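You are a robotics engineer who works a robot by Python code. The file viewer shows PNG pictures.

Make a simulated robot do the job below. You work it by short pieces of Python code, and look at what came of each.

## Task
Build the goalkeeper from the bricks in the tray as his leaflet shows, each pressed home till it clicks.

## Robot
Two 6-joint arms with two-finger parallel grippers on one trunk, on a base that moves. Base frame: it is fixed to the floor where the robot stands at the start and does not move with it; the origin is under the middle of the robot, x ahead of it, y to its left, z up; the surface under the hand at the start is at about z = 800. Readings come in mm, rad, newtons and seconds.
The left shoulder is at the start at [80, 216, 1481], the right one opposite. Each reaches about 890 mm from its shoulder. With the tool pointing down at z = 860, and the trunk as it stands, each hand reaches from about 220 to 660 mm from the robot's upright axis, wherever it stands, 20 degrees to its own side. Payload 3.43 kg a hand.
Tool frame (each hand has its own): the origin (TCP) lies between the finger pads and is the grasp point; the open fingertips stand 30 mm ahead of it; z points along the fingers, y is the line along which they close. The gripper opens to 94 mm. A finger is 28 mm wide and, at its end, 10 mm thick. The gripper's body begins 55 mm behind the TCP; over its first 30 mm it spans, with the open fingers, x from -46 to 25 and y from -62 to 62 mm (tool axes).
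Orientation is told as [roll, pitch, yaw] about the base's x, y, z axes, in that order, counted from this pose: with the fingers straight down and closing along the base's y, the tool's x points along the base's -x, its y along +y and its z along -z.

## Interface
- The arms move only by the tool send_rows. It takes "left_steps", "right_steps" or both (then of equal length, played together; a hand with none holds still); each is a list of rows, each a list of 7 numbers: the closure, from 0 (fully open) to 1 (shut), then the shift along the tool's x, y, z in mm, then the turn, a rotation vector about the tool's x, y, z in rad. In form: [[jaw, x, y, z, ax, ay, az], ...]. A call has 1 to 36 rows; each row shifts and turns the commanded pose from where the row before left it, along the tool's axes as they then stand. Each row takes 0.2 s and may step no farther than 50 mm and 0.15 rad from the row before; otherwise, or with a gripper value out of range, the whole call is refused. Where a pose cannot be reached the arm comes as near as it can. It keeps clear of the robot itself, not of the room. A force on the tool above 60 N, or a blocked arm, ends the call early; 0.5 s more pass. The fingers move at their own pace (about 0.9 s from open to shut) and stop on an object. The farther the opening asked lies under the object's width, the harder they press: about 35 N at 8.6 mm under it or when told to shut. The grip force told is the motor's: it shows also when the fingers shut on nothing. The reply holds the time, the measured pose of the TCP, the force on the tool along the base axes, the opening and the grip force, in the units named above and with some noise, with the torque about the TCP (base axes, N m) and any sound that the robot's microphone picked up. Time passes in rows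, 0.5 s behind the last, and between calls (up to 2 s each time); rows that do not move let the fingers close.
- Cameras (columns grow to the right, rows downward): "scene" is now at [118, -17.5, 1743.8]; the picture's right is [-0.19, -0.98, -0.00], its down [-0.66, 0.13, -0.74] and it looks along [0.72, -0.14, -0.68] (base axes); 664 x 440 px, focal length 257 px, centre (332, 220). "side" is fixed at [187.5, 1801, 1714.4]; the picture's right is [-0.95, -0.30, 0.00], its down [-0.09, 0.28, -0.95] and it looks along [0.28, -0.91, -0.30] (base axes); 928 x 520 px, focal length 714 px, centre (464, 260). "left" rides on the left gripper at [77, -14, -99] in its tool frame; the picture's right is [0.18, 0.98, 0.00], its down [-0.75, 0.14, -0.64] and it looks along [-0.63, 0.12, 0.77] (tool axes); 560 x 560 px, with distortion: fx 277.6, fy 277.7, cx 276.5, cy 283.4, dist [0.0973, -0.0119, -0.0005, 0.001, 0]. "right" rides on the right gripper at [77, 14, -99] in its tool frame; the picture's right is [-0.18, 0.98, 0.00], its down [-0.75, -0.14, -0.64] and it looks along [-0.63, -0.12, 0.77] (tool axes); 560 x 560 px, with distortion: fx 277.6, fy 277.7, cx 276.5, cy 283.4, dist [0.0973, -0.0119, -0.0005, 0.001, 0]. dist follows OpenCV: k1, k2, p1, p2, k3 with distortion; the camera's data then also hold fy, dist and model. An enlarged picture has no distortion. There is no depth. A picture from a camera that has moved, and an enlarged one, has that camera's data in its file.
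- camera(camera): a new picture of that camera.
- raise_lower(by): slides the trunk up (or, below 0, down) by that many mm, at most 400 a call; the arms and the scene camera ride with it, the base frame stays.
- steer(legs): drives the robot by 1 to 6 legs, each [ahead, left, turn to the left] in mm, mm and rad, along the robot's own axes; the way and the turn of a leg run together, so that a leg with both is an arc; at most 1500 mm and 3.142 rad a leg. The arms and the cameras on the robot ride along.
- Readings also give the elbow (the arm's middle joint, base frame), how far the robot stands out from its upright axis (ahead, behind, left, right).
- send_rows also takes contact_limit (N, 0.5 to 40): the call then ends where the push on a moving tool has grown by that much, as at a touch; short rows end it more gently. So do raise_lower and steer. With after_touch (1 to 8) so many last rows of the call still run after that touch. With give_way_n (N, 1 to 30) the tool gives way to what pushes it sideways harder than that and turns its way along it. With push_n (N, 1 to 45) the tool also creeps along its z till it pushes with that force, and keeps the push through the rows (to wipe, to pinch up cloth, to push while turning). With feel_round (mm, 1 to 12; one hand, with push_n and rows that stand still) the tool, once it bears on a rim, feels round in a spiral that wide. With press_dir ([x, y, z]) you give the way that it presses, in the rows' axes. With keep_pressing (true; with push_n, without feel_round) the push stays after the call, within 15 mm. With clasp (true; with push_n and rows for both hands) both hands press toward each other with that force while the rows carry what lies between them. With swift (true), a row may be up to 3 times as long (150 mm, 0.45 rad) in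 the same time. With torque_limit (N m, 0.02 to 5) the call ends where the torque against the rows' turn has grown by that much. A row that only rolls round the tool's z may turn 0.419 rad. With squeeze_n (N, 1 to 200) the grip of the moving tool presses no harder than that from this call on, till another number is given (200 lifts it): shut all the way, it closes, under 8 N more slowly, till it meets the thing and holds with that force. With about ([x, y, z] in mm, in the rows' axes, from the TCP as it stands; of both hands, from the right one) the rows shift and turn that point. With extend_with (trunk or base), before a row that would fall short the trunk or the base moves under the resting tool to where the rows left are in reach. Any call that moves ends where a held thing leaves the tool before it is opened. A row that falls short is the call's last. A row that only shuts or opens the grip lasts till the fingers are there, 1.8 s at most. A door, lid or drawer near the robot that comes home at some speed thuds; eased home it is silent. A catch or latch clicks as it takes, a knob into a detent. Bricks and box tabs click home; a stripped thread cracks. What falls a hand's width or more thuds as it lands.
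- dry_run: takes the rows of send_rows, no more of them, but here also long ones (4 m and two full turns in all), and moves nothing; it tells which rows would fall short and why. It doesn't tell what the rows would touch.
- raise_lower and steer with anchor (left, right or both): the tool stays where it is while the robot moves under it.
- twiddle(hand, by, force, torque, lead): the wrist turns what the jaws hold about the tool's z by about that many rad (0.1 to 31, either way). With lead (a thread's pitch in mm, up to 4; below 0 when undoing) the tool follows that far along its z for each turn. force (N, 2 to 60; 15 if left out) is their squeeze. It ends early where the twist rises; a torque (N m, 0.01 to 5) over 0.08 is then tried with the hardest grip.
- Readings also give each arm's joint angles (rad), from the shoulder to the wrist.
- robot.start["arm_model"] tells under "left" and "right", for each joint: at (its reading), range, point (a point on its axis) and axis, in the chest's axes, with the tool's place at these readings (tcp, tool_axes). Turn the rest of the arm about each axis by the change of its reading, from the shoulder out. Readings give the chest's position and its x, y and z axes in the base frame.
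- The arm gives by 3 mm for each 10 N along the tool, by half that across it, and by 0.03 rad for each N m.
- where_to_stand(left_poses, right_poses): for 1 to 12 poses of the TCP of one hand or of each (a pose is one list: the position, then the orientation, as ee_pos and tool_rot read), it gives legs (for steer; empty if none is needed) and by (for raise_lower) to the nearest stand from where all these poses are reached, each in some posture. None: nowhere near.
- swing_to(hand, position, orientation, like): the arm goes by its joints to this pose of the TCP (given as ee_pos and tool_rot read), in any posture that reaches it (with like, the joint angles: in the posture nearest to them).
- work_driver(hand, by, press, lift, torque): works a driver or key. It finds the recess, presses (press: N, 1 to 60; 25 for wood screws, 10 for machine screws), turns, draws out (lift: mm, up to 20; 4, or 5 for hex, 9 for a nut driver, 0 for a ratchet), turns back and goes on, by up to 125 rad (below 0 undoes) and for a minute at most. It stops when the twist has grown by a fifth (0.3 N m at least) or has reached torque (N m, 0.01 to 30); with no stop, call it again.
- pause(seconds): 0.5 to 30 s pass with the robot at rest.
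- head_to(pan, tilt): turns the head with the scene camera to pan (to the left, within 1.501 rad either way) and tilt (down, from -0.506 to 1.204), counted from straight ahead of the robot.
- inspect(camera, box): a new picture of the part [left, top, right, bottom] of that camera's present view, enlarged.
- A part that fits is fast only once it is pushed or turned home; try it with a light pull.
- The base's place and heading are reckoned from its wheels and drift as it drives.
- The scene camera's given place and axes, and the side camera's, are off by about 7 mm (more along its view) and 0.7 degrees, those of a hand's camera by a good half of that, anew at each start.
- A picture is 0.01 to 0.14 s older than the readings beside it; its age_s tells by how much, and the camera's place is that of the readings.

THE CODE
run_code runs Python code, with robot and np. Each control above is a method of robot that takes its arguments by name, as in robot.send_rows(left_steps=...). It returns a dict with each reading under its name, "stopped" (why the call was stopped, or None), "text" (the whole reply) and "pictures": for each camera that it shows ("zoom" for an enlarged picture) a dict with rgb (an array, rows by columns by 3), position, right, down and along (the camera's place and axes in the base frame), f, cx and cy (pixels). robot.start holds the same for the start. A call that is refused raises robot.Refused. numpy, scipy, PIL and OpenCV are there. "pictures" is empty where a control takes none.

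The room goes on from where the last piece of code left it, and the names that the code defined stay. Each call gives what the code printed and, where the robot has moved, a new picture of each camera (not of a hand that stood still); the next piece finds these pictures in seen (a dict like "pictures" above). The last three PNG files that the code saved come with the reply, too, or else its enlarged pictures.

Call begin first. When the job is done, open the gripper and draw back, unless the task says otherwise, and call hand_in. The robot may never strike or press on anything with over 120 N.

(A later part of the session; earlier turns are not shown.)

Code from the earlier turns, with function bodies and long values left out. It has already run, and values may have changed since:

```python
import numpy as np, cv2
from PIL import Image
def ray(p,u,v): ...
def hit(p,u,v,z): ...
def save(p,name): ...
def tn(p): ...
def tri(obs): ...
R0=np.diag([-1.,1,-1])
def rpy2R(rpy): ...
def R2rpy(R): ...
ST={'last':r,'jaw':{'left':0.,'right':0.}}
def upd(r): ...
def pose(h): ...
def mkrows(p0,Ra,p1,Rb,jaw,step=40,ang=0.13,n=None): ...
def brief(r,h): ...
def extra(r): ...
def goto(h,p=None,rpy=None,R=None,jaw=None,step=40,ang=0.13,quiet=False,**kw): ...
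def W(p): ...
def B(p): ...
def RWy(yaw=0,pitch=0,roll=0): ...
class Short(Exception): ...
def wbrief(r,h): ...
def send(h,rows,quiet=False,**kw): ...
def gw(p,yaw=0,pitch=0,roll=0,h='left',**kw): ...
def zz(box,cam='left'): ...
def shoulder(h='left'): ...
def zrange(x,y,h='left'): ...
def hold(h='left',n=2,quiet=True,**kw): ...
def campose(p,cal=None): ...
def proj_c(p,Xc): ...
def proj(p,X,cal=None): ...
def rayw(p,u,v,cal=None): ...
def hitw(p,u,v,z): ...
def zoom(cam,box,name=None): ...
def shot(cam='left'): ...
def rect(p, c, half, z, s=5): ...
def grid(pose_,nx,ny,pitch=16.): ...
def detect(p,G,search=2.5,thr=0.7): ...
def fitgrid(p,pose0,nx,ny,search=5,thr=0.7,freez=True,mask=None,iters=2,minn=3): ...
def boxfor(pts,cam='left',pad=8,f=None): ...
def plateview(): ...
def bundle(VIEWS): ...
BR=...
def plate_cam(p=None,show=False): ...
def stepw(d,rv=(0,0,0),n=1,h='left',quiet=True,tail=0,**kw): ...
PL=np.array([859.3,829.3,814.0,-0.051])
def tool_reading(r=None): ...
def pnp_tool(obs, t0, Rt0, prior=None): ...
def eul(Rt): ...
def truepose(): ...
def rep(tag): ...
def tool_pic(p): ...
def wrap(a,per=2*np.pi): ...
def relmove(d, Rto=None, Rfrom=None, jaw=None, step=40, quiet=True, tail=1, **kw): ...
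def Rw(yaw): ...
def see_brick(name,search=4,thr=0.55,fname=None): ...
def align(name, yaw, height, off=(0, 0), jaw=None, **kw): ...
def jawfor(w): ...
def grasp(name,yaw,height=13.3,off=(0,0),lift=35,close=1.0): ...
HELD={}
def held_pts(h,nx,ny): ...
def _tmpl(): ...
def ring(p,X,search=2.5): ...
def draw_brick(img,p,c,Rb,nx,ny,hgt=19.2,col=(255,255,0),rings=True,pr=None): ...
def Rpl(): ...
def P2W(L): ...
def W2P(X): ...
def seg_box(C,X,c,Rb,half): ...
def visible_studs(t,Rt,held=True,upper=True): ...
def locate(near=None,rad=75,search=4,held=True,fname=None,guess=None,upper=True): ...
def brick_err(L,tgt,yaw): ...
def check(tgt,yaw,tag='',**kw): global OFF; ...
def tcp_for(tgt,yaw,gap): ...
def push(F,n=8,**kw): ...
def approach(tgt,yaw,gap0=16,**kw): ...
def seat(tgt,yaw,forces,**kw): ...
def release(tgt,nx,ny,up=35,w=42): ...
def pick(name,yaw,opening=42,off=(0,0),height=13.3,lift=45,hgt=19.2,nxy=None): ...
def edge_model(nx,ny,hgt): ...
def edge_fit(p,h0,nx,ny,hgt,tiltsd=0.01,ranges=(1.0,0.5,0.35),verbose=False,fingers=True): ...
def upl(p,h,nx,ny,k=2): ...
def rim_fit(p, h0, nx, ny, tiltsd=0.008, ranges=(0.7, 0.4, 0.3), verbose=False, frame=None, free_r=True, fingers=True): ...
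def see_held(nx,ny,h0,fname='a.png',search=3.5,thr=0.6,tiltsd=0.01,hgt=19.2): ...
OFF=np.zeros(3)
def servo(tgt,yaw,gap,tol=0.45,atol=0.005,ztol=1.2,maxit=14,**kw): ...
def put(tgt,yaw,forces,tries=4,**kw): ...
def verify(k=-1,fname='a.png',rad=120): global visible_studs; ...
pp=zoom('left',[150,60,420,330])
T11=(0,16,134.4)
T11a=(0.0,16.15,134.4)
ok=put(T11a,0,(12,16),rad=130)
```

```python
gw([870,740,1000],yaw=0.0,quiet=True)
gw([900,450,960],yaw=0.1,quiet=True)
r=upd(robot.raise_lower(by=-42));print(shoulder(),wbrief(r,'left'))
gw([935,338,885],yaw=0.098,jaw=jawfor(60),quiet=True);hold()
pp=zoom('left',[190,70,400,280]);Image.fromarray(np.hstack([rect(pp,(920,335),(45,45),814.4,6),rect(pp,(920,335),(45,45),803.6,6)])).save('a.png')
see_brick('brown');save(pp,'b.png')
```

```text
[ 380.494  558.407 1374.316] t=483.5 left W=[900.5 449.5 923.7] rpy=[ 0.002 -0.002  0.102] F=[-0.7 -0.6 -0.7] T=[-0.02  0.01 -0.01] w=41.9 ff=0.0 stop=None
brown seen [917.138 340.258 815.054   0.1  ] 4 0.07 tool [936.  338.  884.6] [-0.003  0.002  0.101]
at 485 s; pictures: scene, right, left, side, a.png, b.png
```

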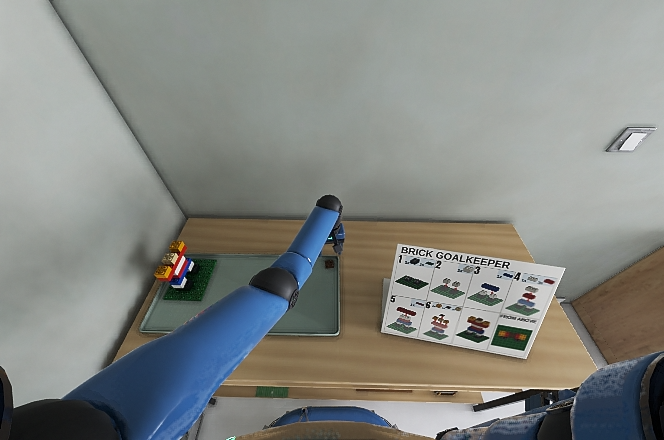

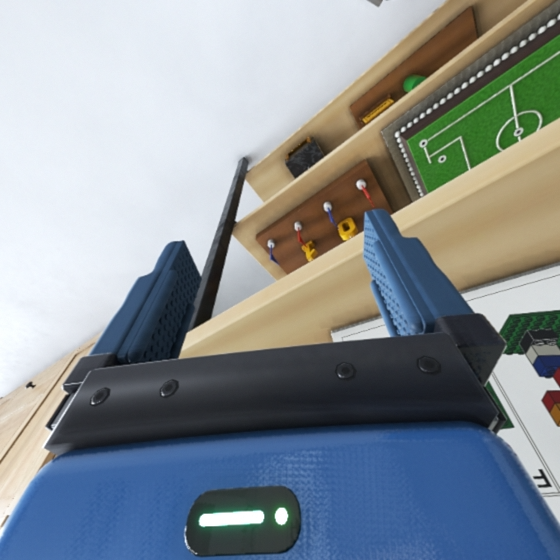

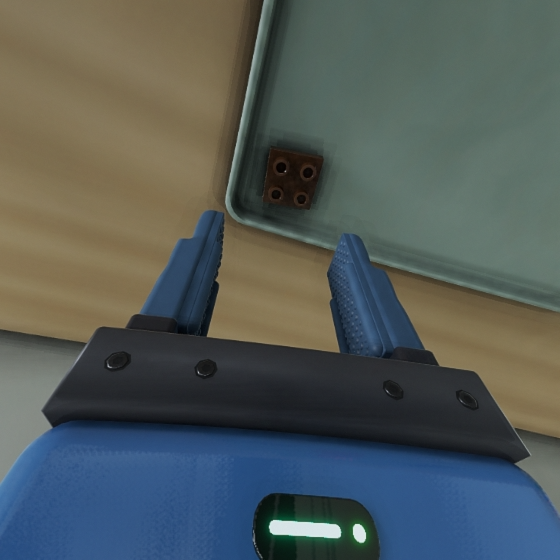

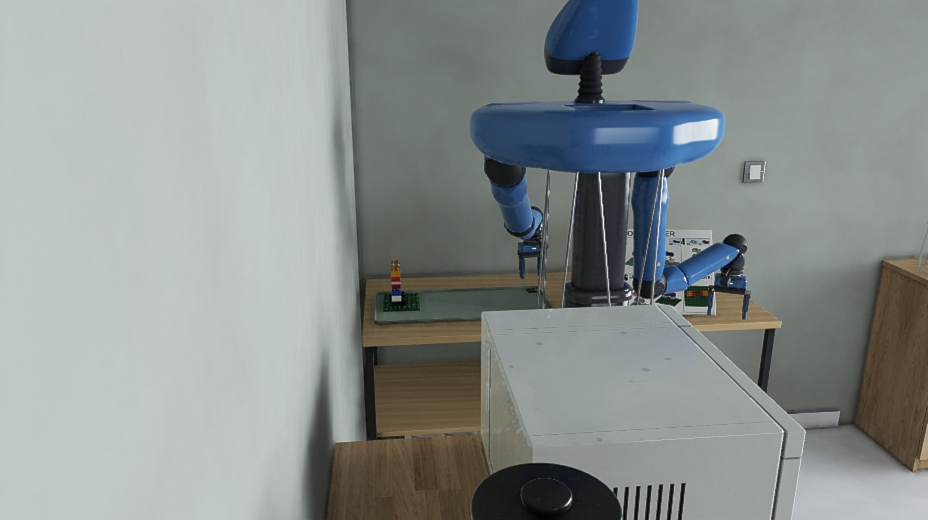

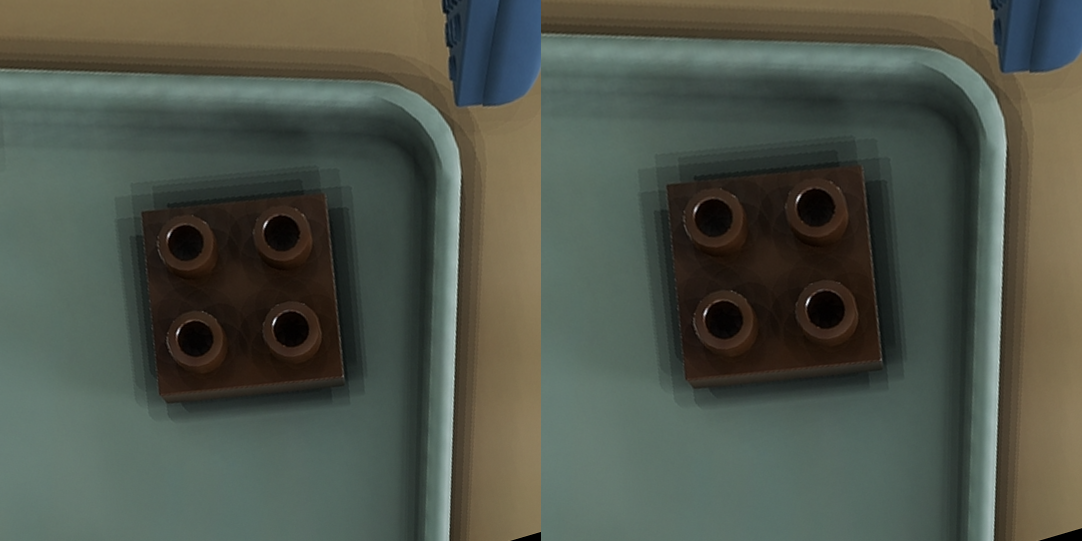

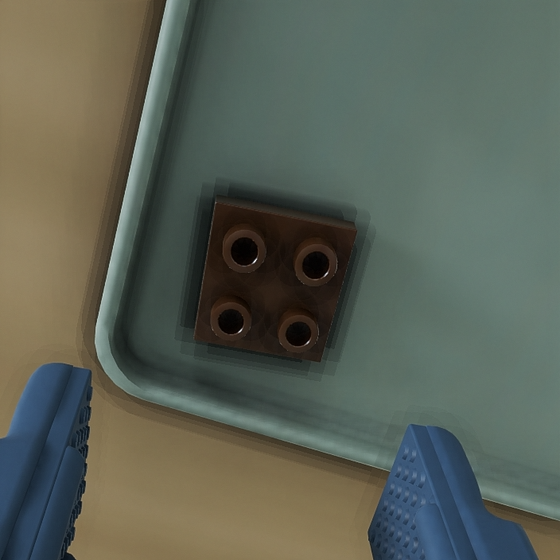

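```python
send('left',[[jawfor(34),0,0,0,0,0,0]],quiet=True)
align('brown',0.1,42)
align('brown',0.1,36)
ps,t,Rt,p=see_brick('brown')
d=np.array([ps[0],ps[1]-0.5,ps[2]+26.9])-t;print(d)
r=relmove(d,step=2.5,contact_limit=4,tail=0,quiet=False)
ps,t,Rt,p=see_brick('brown');print('tips under stud tops by',ps[2]-(t[2]-30))
zoom('left',[200,160,400,360],'a.png');
```

```text
brown seen [917.104 340.231 814.989   0.1  ] 4 0.07 tool [936.  338.2 884.4] [-0.003  0.002  0.102]
  move [-18.9   2.  -27.7] yaw 0.1
brown seen [916.962 339.128 813.357   0.099] 4 0.14 tool [916.2 340.1 855.2] [-0.004  0.001  0.101]
  move [ 0.7 -1.  -5.3] yaw 0.099
brown seen [916.634 338.571 814.36    0.099] 4 0.13 tool [916.2 337.5 851. ] [0.007 0.003 0.092]
[ 0.429  0.54  -9.729]
t=488.8 left W=[917.9 338.2 840.7] rpy=[0.005 0.    0.092] F=[-0.4  0.1  0.3] T=[-0.01  0.   -0.04] w=34.0 ff=0.2 stop=None 
brown seen [916.702 339.2   813.756   0.096] 4 0.38 tool [916.9 336.8 841.3] [0.006 0.002 0.093]
tips under stud tops by 2.4088483696621097
at 489 s; pictures: scene, left, side, a.png
```

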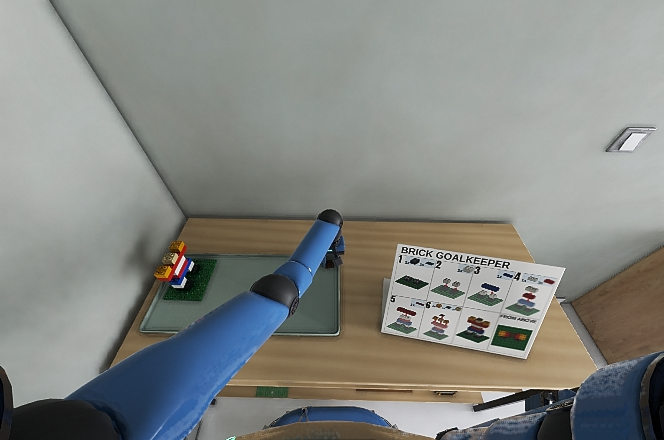

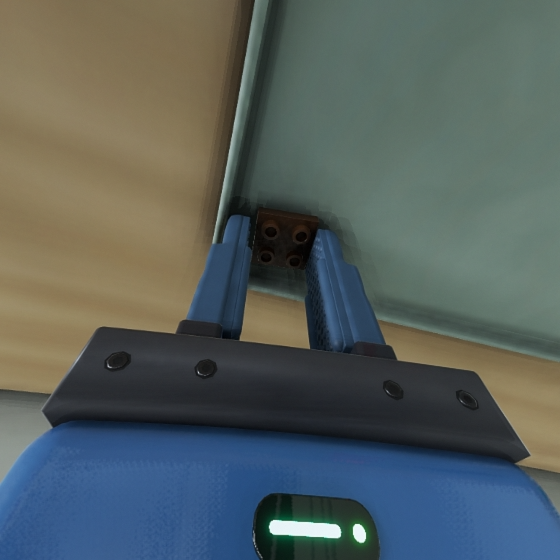

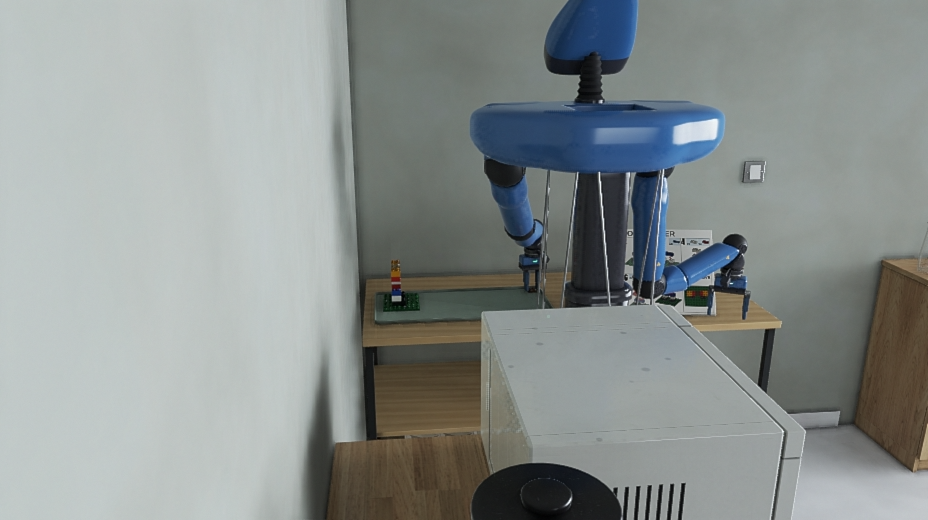

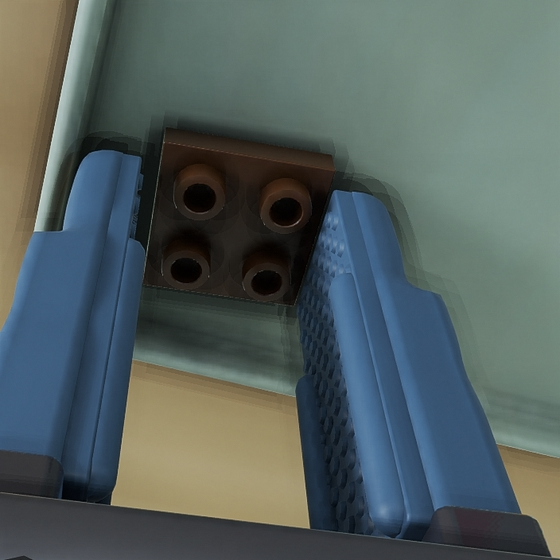

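```python
send('left',[[jawfor(21),0,0,0,0,0,0]],quiet=True);r=hold(n=3,quiet=False)
if 22<r['left_gripper_width']<27:
    relmove([0,0,3],step=1.5,tail=1,quiet=False)
    relmove([-45,55,0],step=6,tail=2,quiet=False)
zoom('left',[200,160,400,360],'a.png');
```

```text
t=490.3 left W=[918.4 337.3 839.5] rpy=[0.005 0.    0.092] F=[-0.7  0.5 -0.2] T=[-0.04 -0.    0.  ] w=30.5 ff=33.5 stop=None
at 490 s; pictures: scene, left, side, a.png
```

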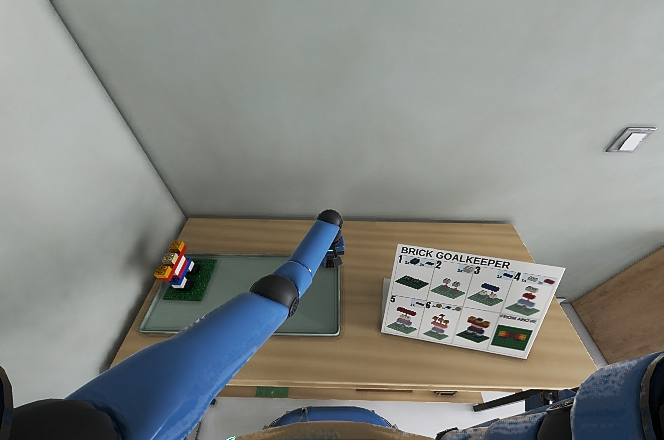

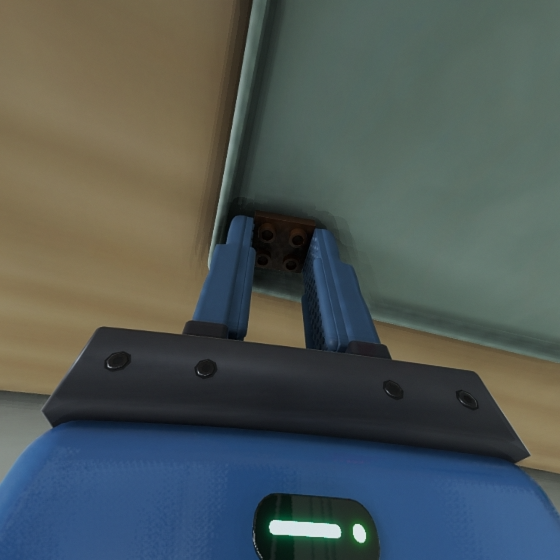

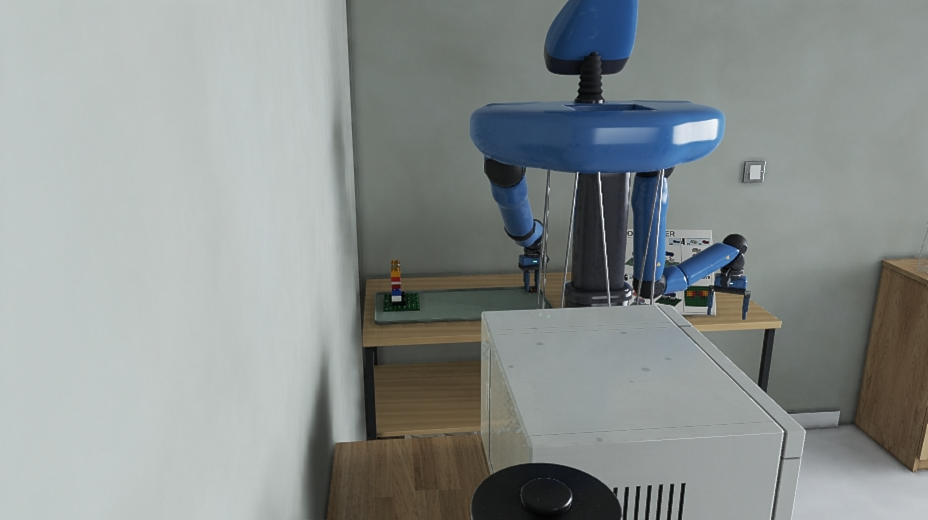

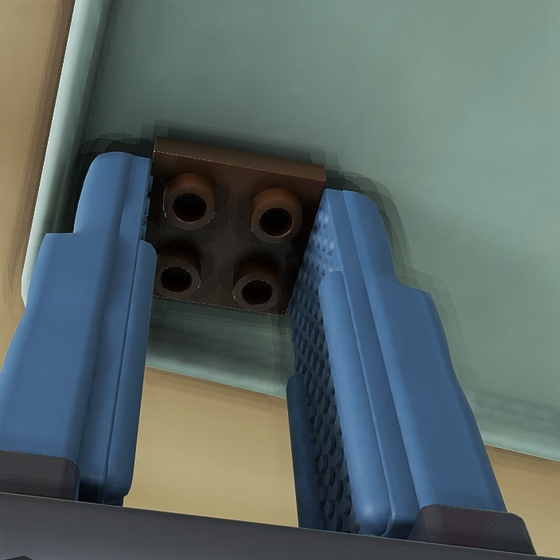

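```python
relmove([-10,12,1.0],step=4,tail=0,quiet=False,contact_limit=8)
r=relmove([-30,38,0],step=6,tail=2,quiet=False)
send('left',[[jawfor(42),0,0,0,0,0,0]],quiet=True);hold(n=2,quiet=False)
t=W(ST['last']['left_ee_pos']);BR['brown'][:2]=t[:2]
relmove([0,0,14],step=5,tail=2)
align('brown',0.1,34)
see_brick('brown',fname='a.png');
```

```text
t=491.6 left W=[908.2 349.2 841.6] rpy=[0.005 0.    0.092] F=[-0.1 -0.4  0.1] T=[-0.04  0.03  0.01] w=30.5 ff=33.2 stop=None 
t=493.8 left W=[878.  388.2 841.8] rpy=[0.005 0.    0.093] F=[-0.4 -0.4  0.3] T=[-0.04 -0.02  0.  ] w=30.5 ff=33.9 stop=None 
t=495.1 left W=[878.3 387.9 841.6] rpy=[0.005 0.    0.091] F=[-0.2 -0.1 -0.5] T=[-0.01  0.01  0.  ] w=42.4 ff=0.1 stop=None 
brown seen [878.628 388.437 812.605   0.09 ] 4 0.15 tool [877.  387.3 854.8] [0.006 0.    0.094]
  move [ 1.6  1.1 -7.3] yaw 0.09
brown seen [878.44  388.065 813.958   0.088] 4 0.19 tool [878.3 389.1 849.4] [-0.003 -0.006  0.092]
at 497 s; pictures: scene, left, side, a.png
```

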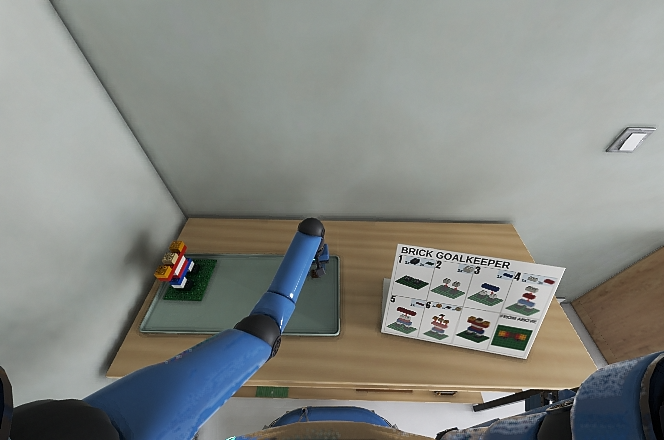

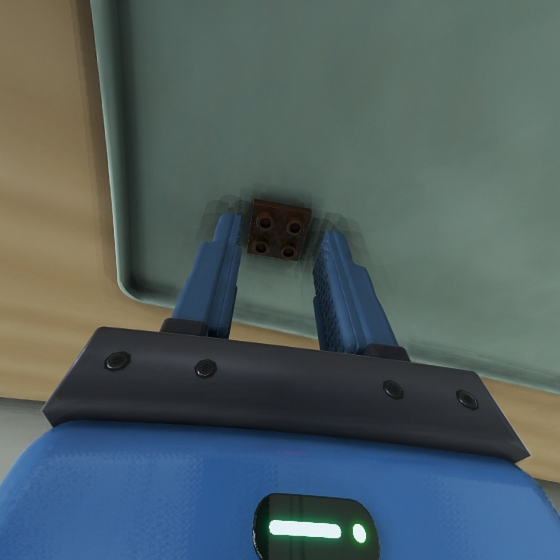

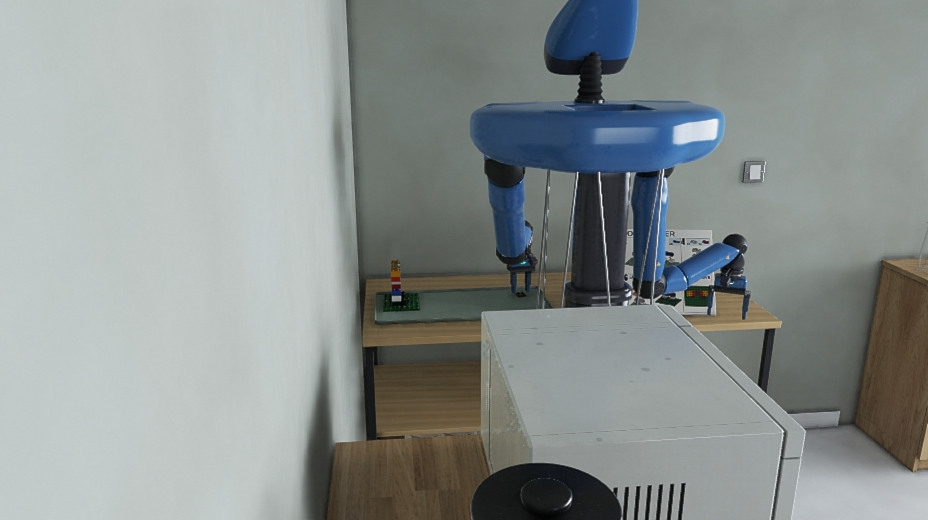

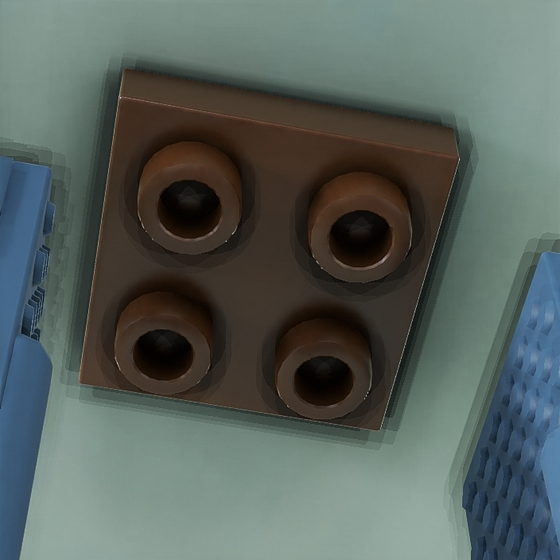

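```python
ps,t,Rt,p=see_brick('brown')
d=np.array([ps[0],ps[1]-0.5,ps[2]+21.0])-t
r=relmove(d,Rw(ps[3]),Rt,step=2,contact_limit=3,tail=0,quiet=False)
ps,t,Rt,p=see_brick('brown');print('tips over floor',(t[2]-30)-(ps[2]-10.8))
if r['stopped']: relmove([0,0,1.2],tail=1)
send('left',[[1,0,0,0,0,0,0]],quiet=True);hold(n=2,quiet=False)
relmove([0,0,30],step=8,tail=2,quiet=False)
see_held(2,2,[0,0.6,-21,0,0,0],hgt=6.4,fname='a.png');
```

```text
brown seen [878.435 388.061 813.956   0.088] 4 0.19 tool [878.3 389.1 849.4] [-0.003 -0.006  0.092]
t=498.7 left W=[879.  386.9 834.8] rpy=[-0.001  0.003  0.083] F=[0.1 0.1 0.1] T=[-0.02 -0.05  0.  ] w=42.4 ff=0.0 stop=None 
brown seen [879.606 389.29  815.174   0.09 ] 4 0.35 tool [879.3 387.3 836.7] [-0.001  0.003  0.084]
tips over floor 2.2798801796911903
t=500.2 left W=[878.  388.5 833.4] rpy=[-0.001  0.003  0.083] F=[ 0.3 -0.8  0.6] T=[-0.03 -0.01 -0.01] w=30.7 ff=34.6 stop=None 
t=501.5 left W=[878.1 387.4 865. ] rpy=[-0.001  0.002  0.083] F=[-0.1 -0.5  0.2] T=[-0.02  0.01 -0.02] w=30.7 ff=35.1 stop=None 
held rings [  0.122   0.711 -20.934   0.002  -0.028   0.004] 4 rims [ -0.268   0.642 -20.218   0.001  -0.015   0.003   2.917   4.674] med px 0.27
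at 502 s; pictures: scene, left, side, a.png
```

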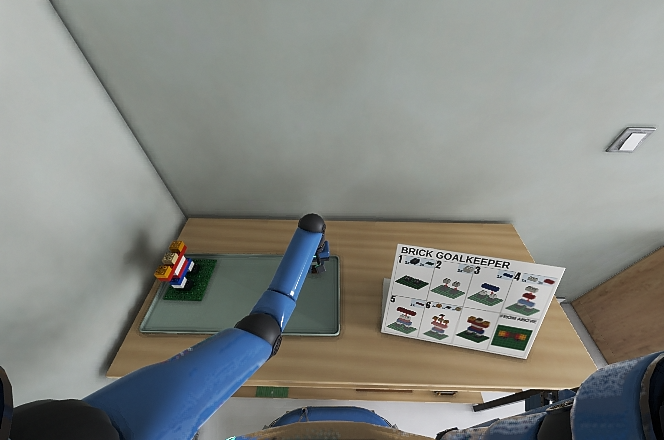

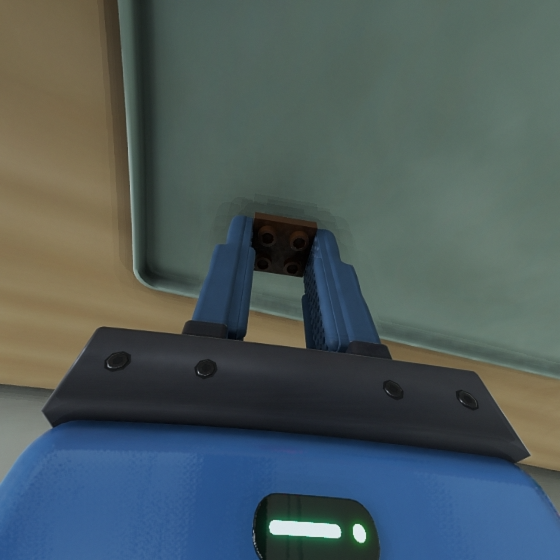

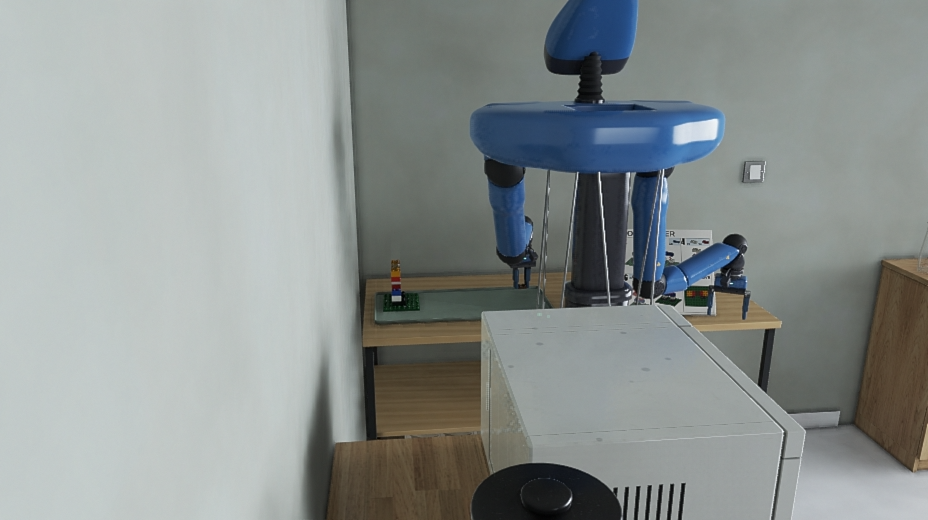

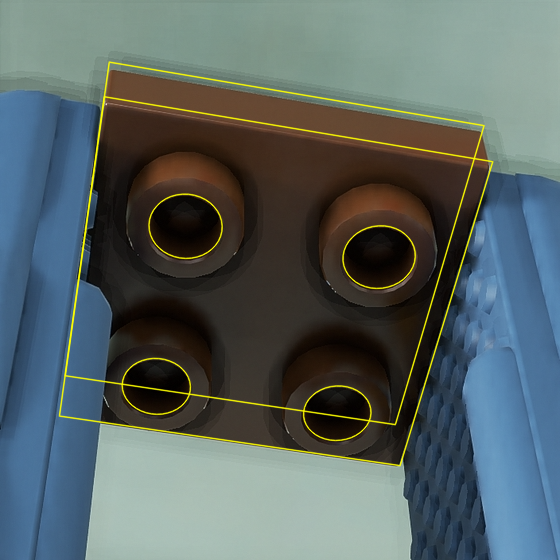

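```python
T12=(0,16,140.8);T12a=(0.0,16.15,140.8)
gw([885,450,940],yaw=0.0,quiet=True)
r=upd(robot.raise_lower(by=42));print(shoulder(),wbrief(r,'left'))
gw([870,740,1003],yaw=-0.05,quiet=True)
gw(tcp_for(T12,0,22),yaw=PL[3],quiet=True);hold()
see_held(2,2,HELD['h'],hgt=6.4,fname='b.png',search=2)
for ts in (0.002,0.008,0.05): rim_fit(HELD['p'],HELD['h'],2,2,tiltsd=ts,verbose=True)
h8=rim_fit(HELD['p'],HELD['h'],2,2,tiltsd=0.003)[0];HELD['h']=h8[:6]-[0.15,0,0,0,0,0];print(HELD['h'])
servo(T12a,0,6,tol=1.0,atol=0.008,rad=130,fname='a.png')
zoom('side',[376,246,420,286],'c.png');
```

```text
[ 381.285  557.726 1412.903] t=503.8 left W=[886.  449.4 982.1] rpy=[ 0.    -0.002  0.005] F=[ 0.3 -0.  -0.1] T=[-0.02 -0.    0.  ] w=30.7 ff=35.3 stop=None
held rings [  0.243   0.752 -20.997  -0.001  -0.03    0.003] 4 rims [ -0.324   0.631 -20.126   0.001  -0.013   0.003   2.874   4.7  ] med px 0.27
in 84 0.2 out 72 0.37 [ -0.37    0.621 -20.078   0.     -0.013   0.003   2.862   4.709]
in 84 0.2 out 72 0.37 [ -0.353   0.626 -20.102   0.001  -0.013   0.003   2.864   4.708]
in 84 0.2 out 73 0.35 [ -0.337   0.629 -20.127   0.001  -0.014   0.003   2.864   4.711]
[ -0.519   0.622 -20.08    0.001  -0.013   0.003]
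  servo err [-2.03 -3.57 27.33] tilt/yaw [  3.5 -13.6   4.1] mrad  studs 40/44 rms 0.14 off [-0.9 -0.4  0.2]
  servo err [ 0.89  0.14 11.57] tilt/yaw [ 3.7 -5.   4. ] mrad  studs 39/44 rms 0.14 off [-1.8 -1.3  0.8]
at 509 s; pictures: scene, right, left, side, b.png, a.png, c.png
```

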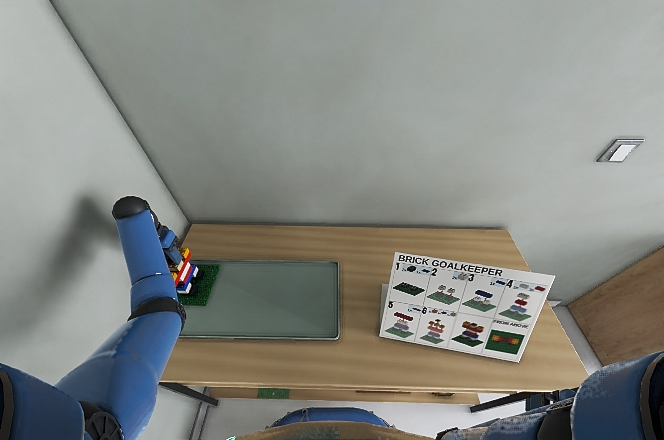

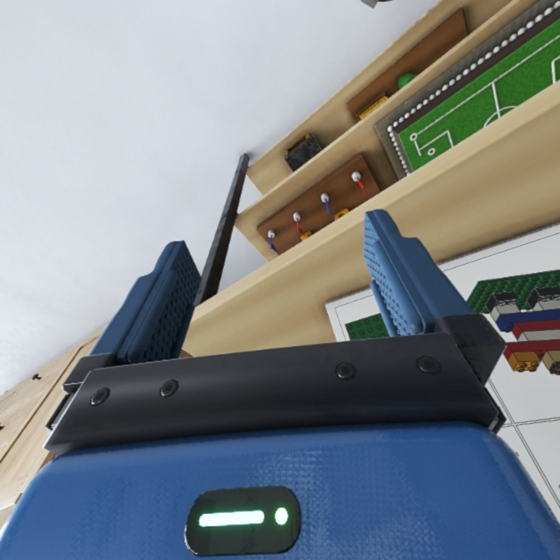

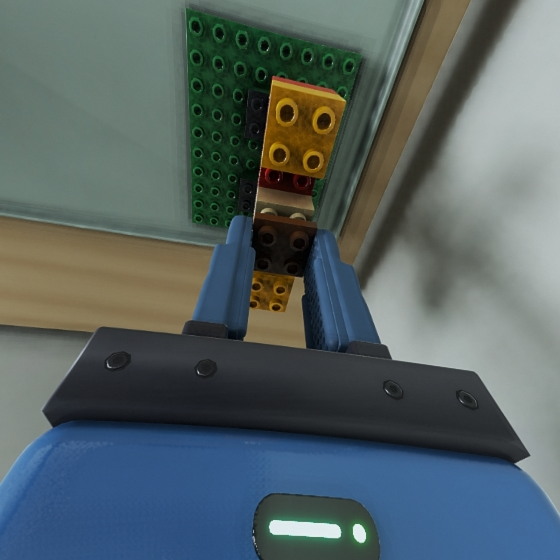

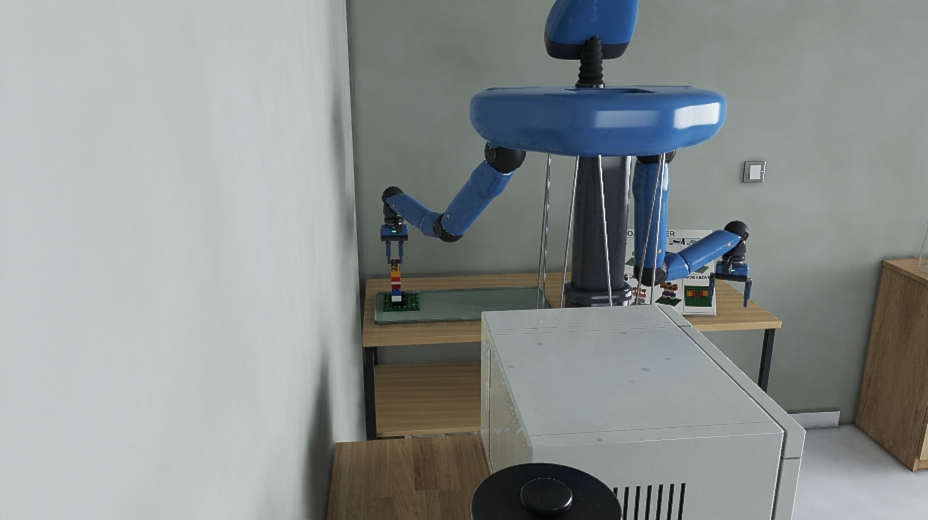

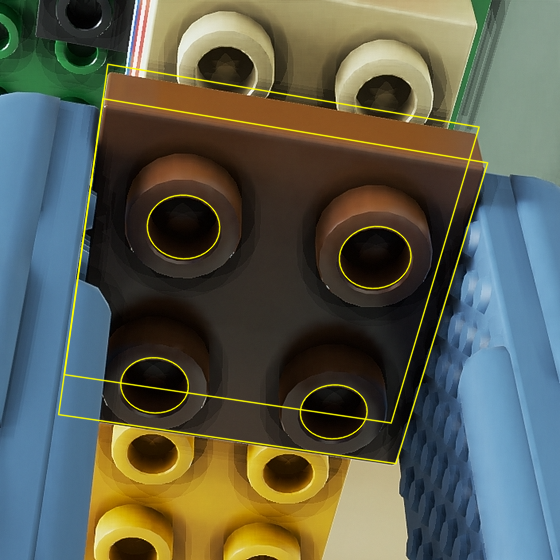

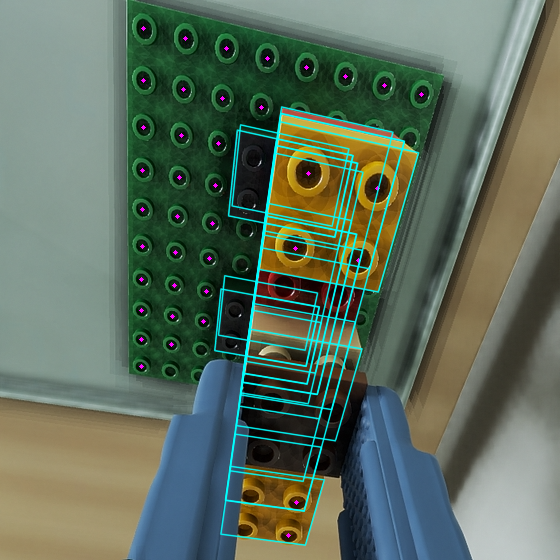

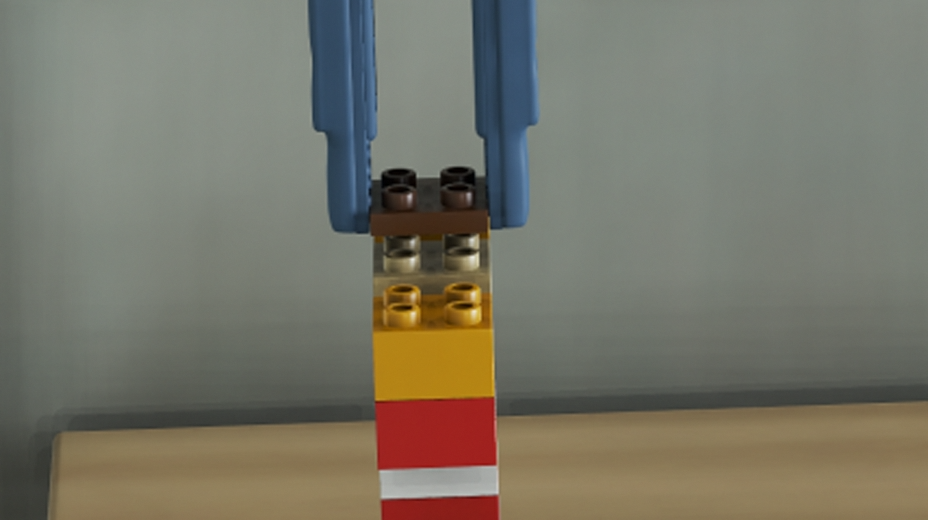

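```python
ok=put(T12a,0,(12,16),rad=130)
if ok:
    release(T12,2,2);verify()
zoom('side',[372,250,434,315],'c.png');
```

```text
servo err [ 0.89  0.13 11.58] tilt/yaw [ 3.8 -5.   4. ] mrad  studs 40/44 rms 0.15 off [-1.8 -1.3  0.8]
  servo err [-0.16  0.05  5.1 ] tilt/yaw [ 3.8 -5.1  4.1] mrad  studs 41/45 rms 0.14 off [-2.4  0.1  0.7]
t=510.6 left W=[866.  847.6 978. ] rpy=[ 0.     0.013 -0.052] F=[-0.5 -0.1  6.2] T=[-0.01  0.04 -0.02] w=30.7 ff=35.9 stop=None 
  lead-in err [-0.2   0.05  3.31] tilt/yaw [ 5.2 -5.9  3.5] mrad  studs 40/43 rms 0.15 off [-1.3 -1.8 -0.8]
t=512.5 left W=[867. 847. 976.] rpy=[ 0.     0.009 -0.053] F=[-1.8 -0.7 12.5] T=[-0.05  0.04  0.01] w=30.7 ff=35.1 stop=None 
  push 12 err [-0.1   0.07  0.68] tilt/yaw [ 6.4 -8.5  3.4] mrad  studs 41/45 rms 0.14 off [-2.5  0.2  1. ]
t=514.4 left W=[867.  847.  975.8] rpy=[ 0.     0.007 -0.053] F=[-2.5 -0.1 16.7] T=[-0.08  0.1  -0.02] w=30.7 ff=34.9 stop=None 
  push 16 err [-0.1   0.04  0.59] tilt/yaw [  6.6 -11.2   3.4] mrad  studs 40/44 rms 0.14 off [-2.6  0.1  1.1]
NO click
at 514 s; pictures: scene, left, side, c.png
```

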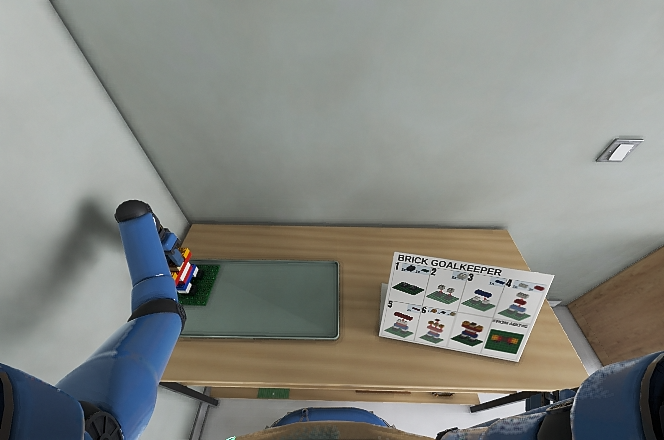

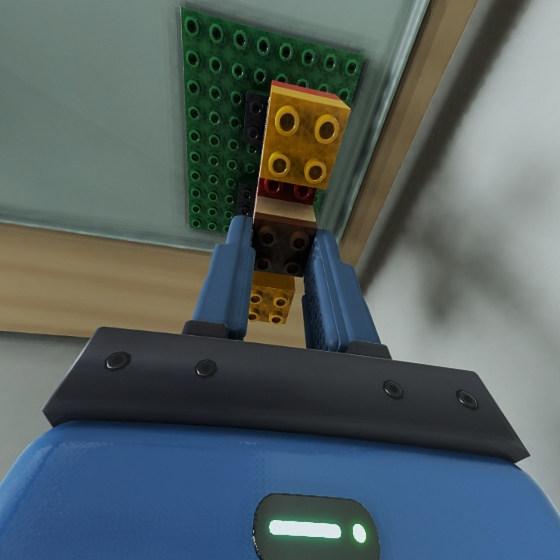

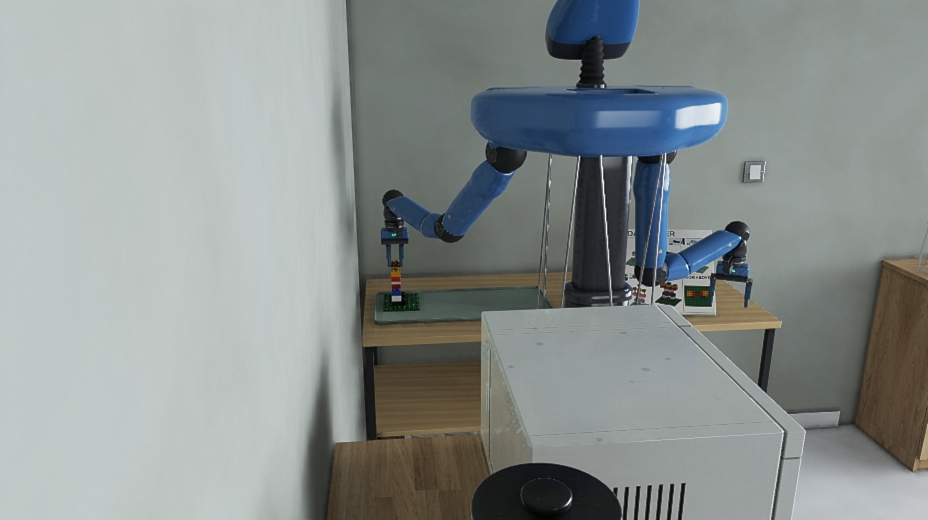

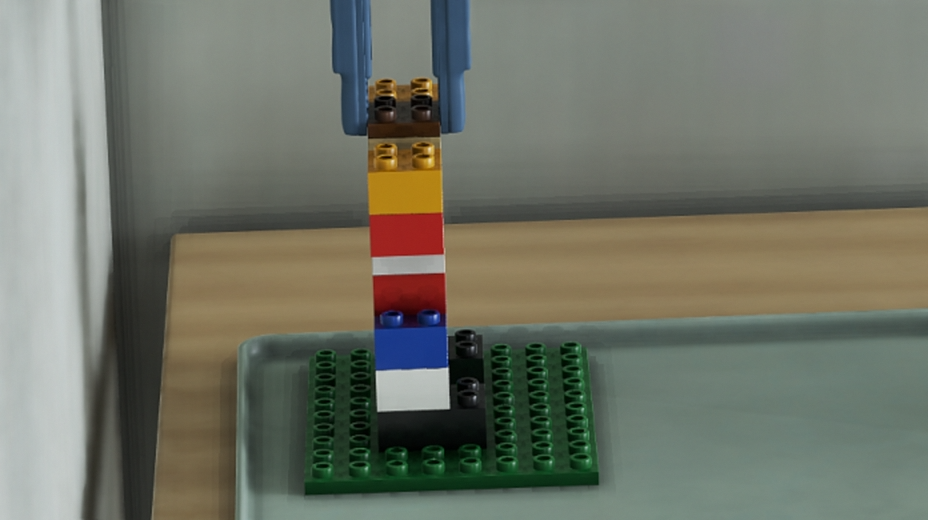

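```python
release(T12,2,2,up=25)
verify(fname='b.png')
send('left',[[jawfor(6),0,0,0,0,0,0]],quiet=True);hold(n=2,quiet=False)
def tips_to(local,gap):
    for it in range(4):
        L=locate(near=P2W(local),held=False,guess=OFF,rad=130);Ru=L['Rt']@R0
        tip=L['t']+Ru@[0,0.6,-30];d=P2W(local)+[0,0,gap]-tip;print('  tips off',(-d).round(1),eul(L['Rt']).round(3))
        if np.hypot(*d[:2])<0.8 and abs(d[2])<1.2: return
        relmove(d*0.8,Rw(PL[3]),L['Rt'],step=4,tail=2)
tips_to(T12,3)
r=push(5,n=6)
for F in (14,20):
    r=push(F)
    if 'click' in r['text']: break
zoom('side',[376,246,420,286],'c.png');
```

```text
before opening t=517.8 left W=[867.1 847.1 975.9] rpy=[ 0.     0.01  -0.053] F=[-1.1  0.6  2.8] T=[-0.04 -0.1   0.  ] w=30.7 ff=35.0 stop=None
t=519.1 left W=[867.  846.3 973.4] rpy=[ 0.     0.01  -0.053] F=[0.4 0.2 1.1] T=[-0.01  0.01 -0.03] w=41.6 ff=0.1 stop=None 
t=520.4 left W=[867.6 846.7 997.5] rpy=[ 0.001  0.01  -0.053] F=[-0.9 -0.3 -0.4] T=[ 0.04 -0.01  0.02] w=41.6 ff=0.0 stop=None 
seat offset [-0.13  0.13  0.77] tilt mrad [ 4.7 -4.3  2.7] med px 0.29 plate off [-2.1 -0.8  0.7] rms 0.15 41 45
t=521.7 left W=[867.5 845.8 997.9] rpy=[ 0.001  0.01  -0.053] F=[-0.8  1.  -0.4] T=[-0.01 -0.02 -0.02] w=5.5 ff=0.2 stop=None 
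  tips off [ 0.7  0.2 11.1] [ 0.005  0.007 -0.05 ]
  tips off [-0.5 -0.8  0.9] [ 0.005  0.007 -0.05 ]
  tips off [-0.3  0.3  0.6] [-0.004 -0.002 -0.051]
t=524.9 left W=[866.1 847.3 986.2] rpy=[-0.006 -0.001 -0.052] F=[-0.6 -1.3  3.5] T=[-0.01 -0.02 -0.03] w=5.5 ff=0.1 stop=None 
t=526.7 left W=[866.1 847.1 985.7] rpy=[-0.007  0.    -0.05 ] F=[-1.8 -0.5 13.8] T=[-0.02  0.14  0.01] w=5.5 ff=0.0 stop=None ['heard: click']
at 527 s; pictures: scene, left, side, b.png, c.png
```

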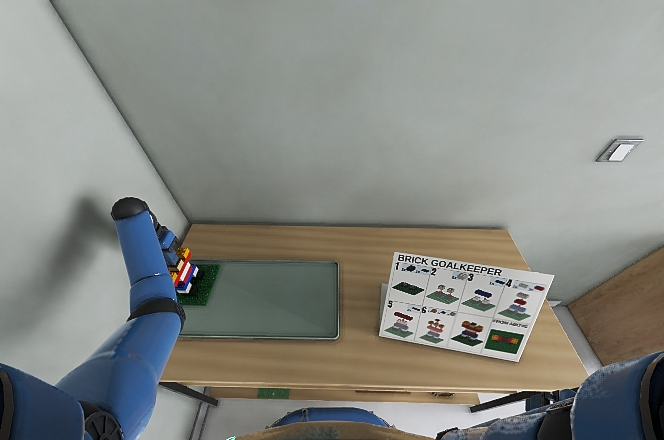

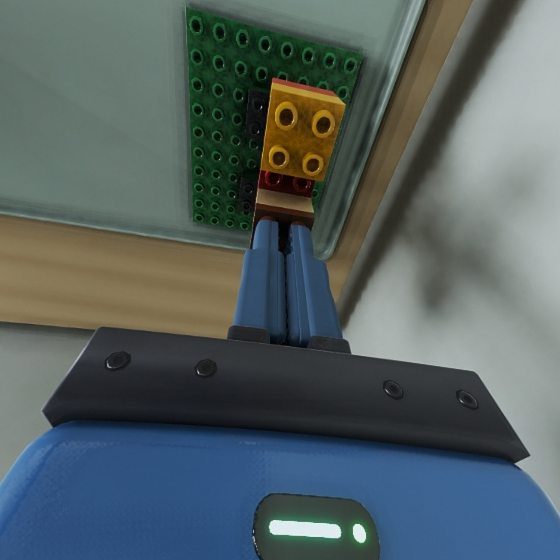

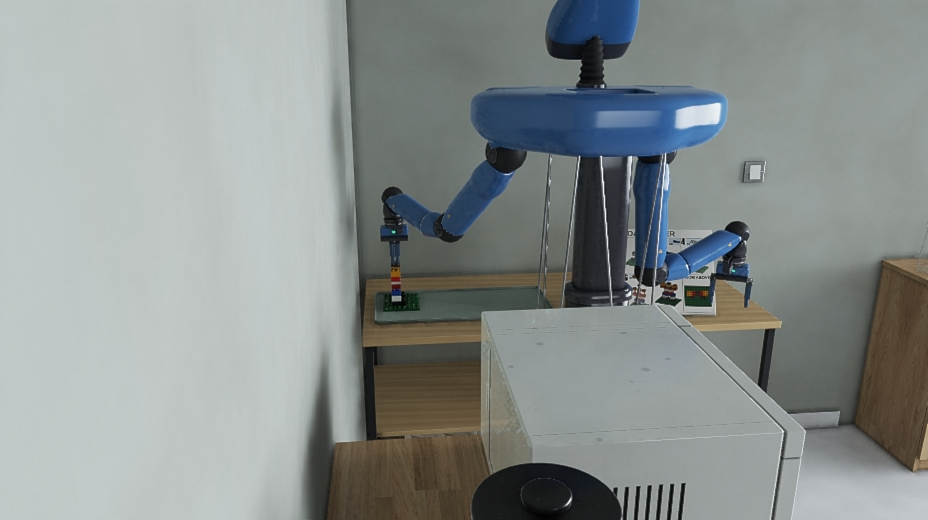

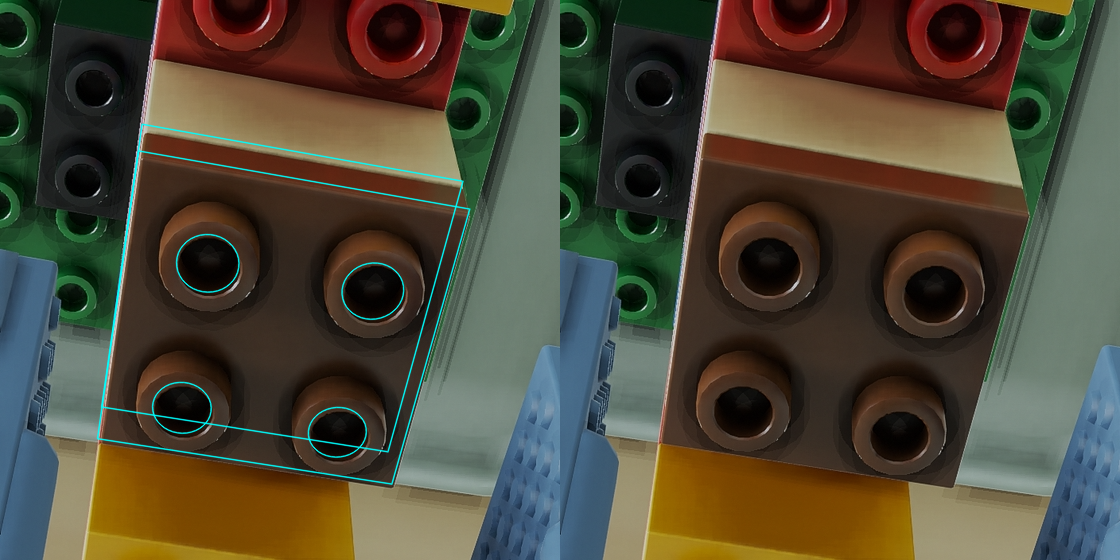

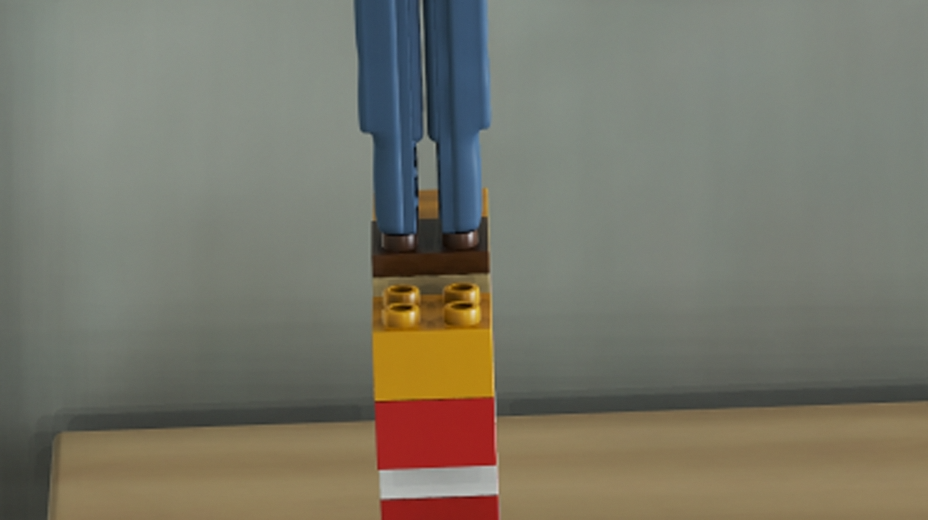

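```python
r=push(30,n=8)
relmove([0,0,22],step=3,tail=2,quiet=False)
relmove([0,0,12],step=6,tail=1,quiet=False)
send('left',[[0,0,0,0,0,0,0]],quiet=True);hold(n=2,quiet=False)
verify(fname='b.png')
```

```text
t=528.5 left W=[866.  846.4 986.5] rpy=[-0.002 -0.004 -0.051] F=[-3.9  1.8 30.4] T=[-0.04  0.27 -0.05] w=5.5 ff=0.0 stop=None 
t=530.6 left W=[865.1 846.  989.4] rpy=[-0.008  0.002 -0.052] F=[0.2 0.2 0.6] T=[0.01 0.03 0.02] w=5.5 ff=0.0 stop=None 
t=531.5 left W=[ 865.9  846.8 1001.4] rpy=[-0.008  0.002 -0.052] F=[0.2 0.5 1.3] T=[-0.   -0.01 -0.02] w=5.5 ff=0.1 stop=None 
t=533.4 left W=[ 865.8  847.  1001.6] rpy=[-0.008  0.002 -0.052] F=[-0.5  0.6 -0.7] T=[-0.02  0.04  0.02] w=94.2 ff=0.0 stop=None 
seat offset [0.02 0.17 0.23] tilt mrad [1.6 0.4 3. ] med px 0.15 plate off [-1.  -0.8  0.4] rms 0.14 45 50
at 533 s; pictures: scene, left, side, b.png
```

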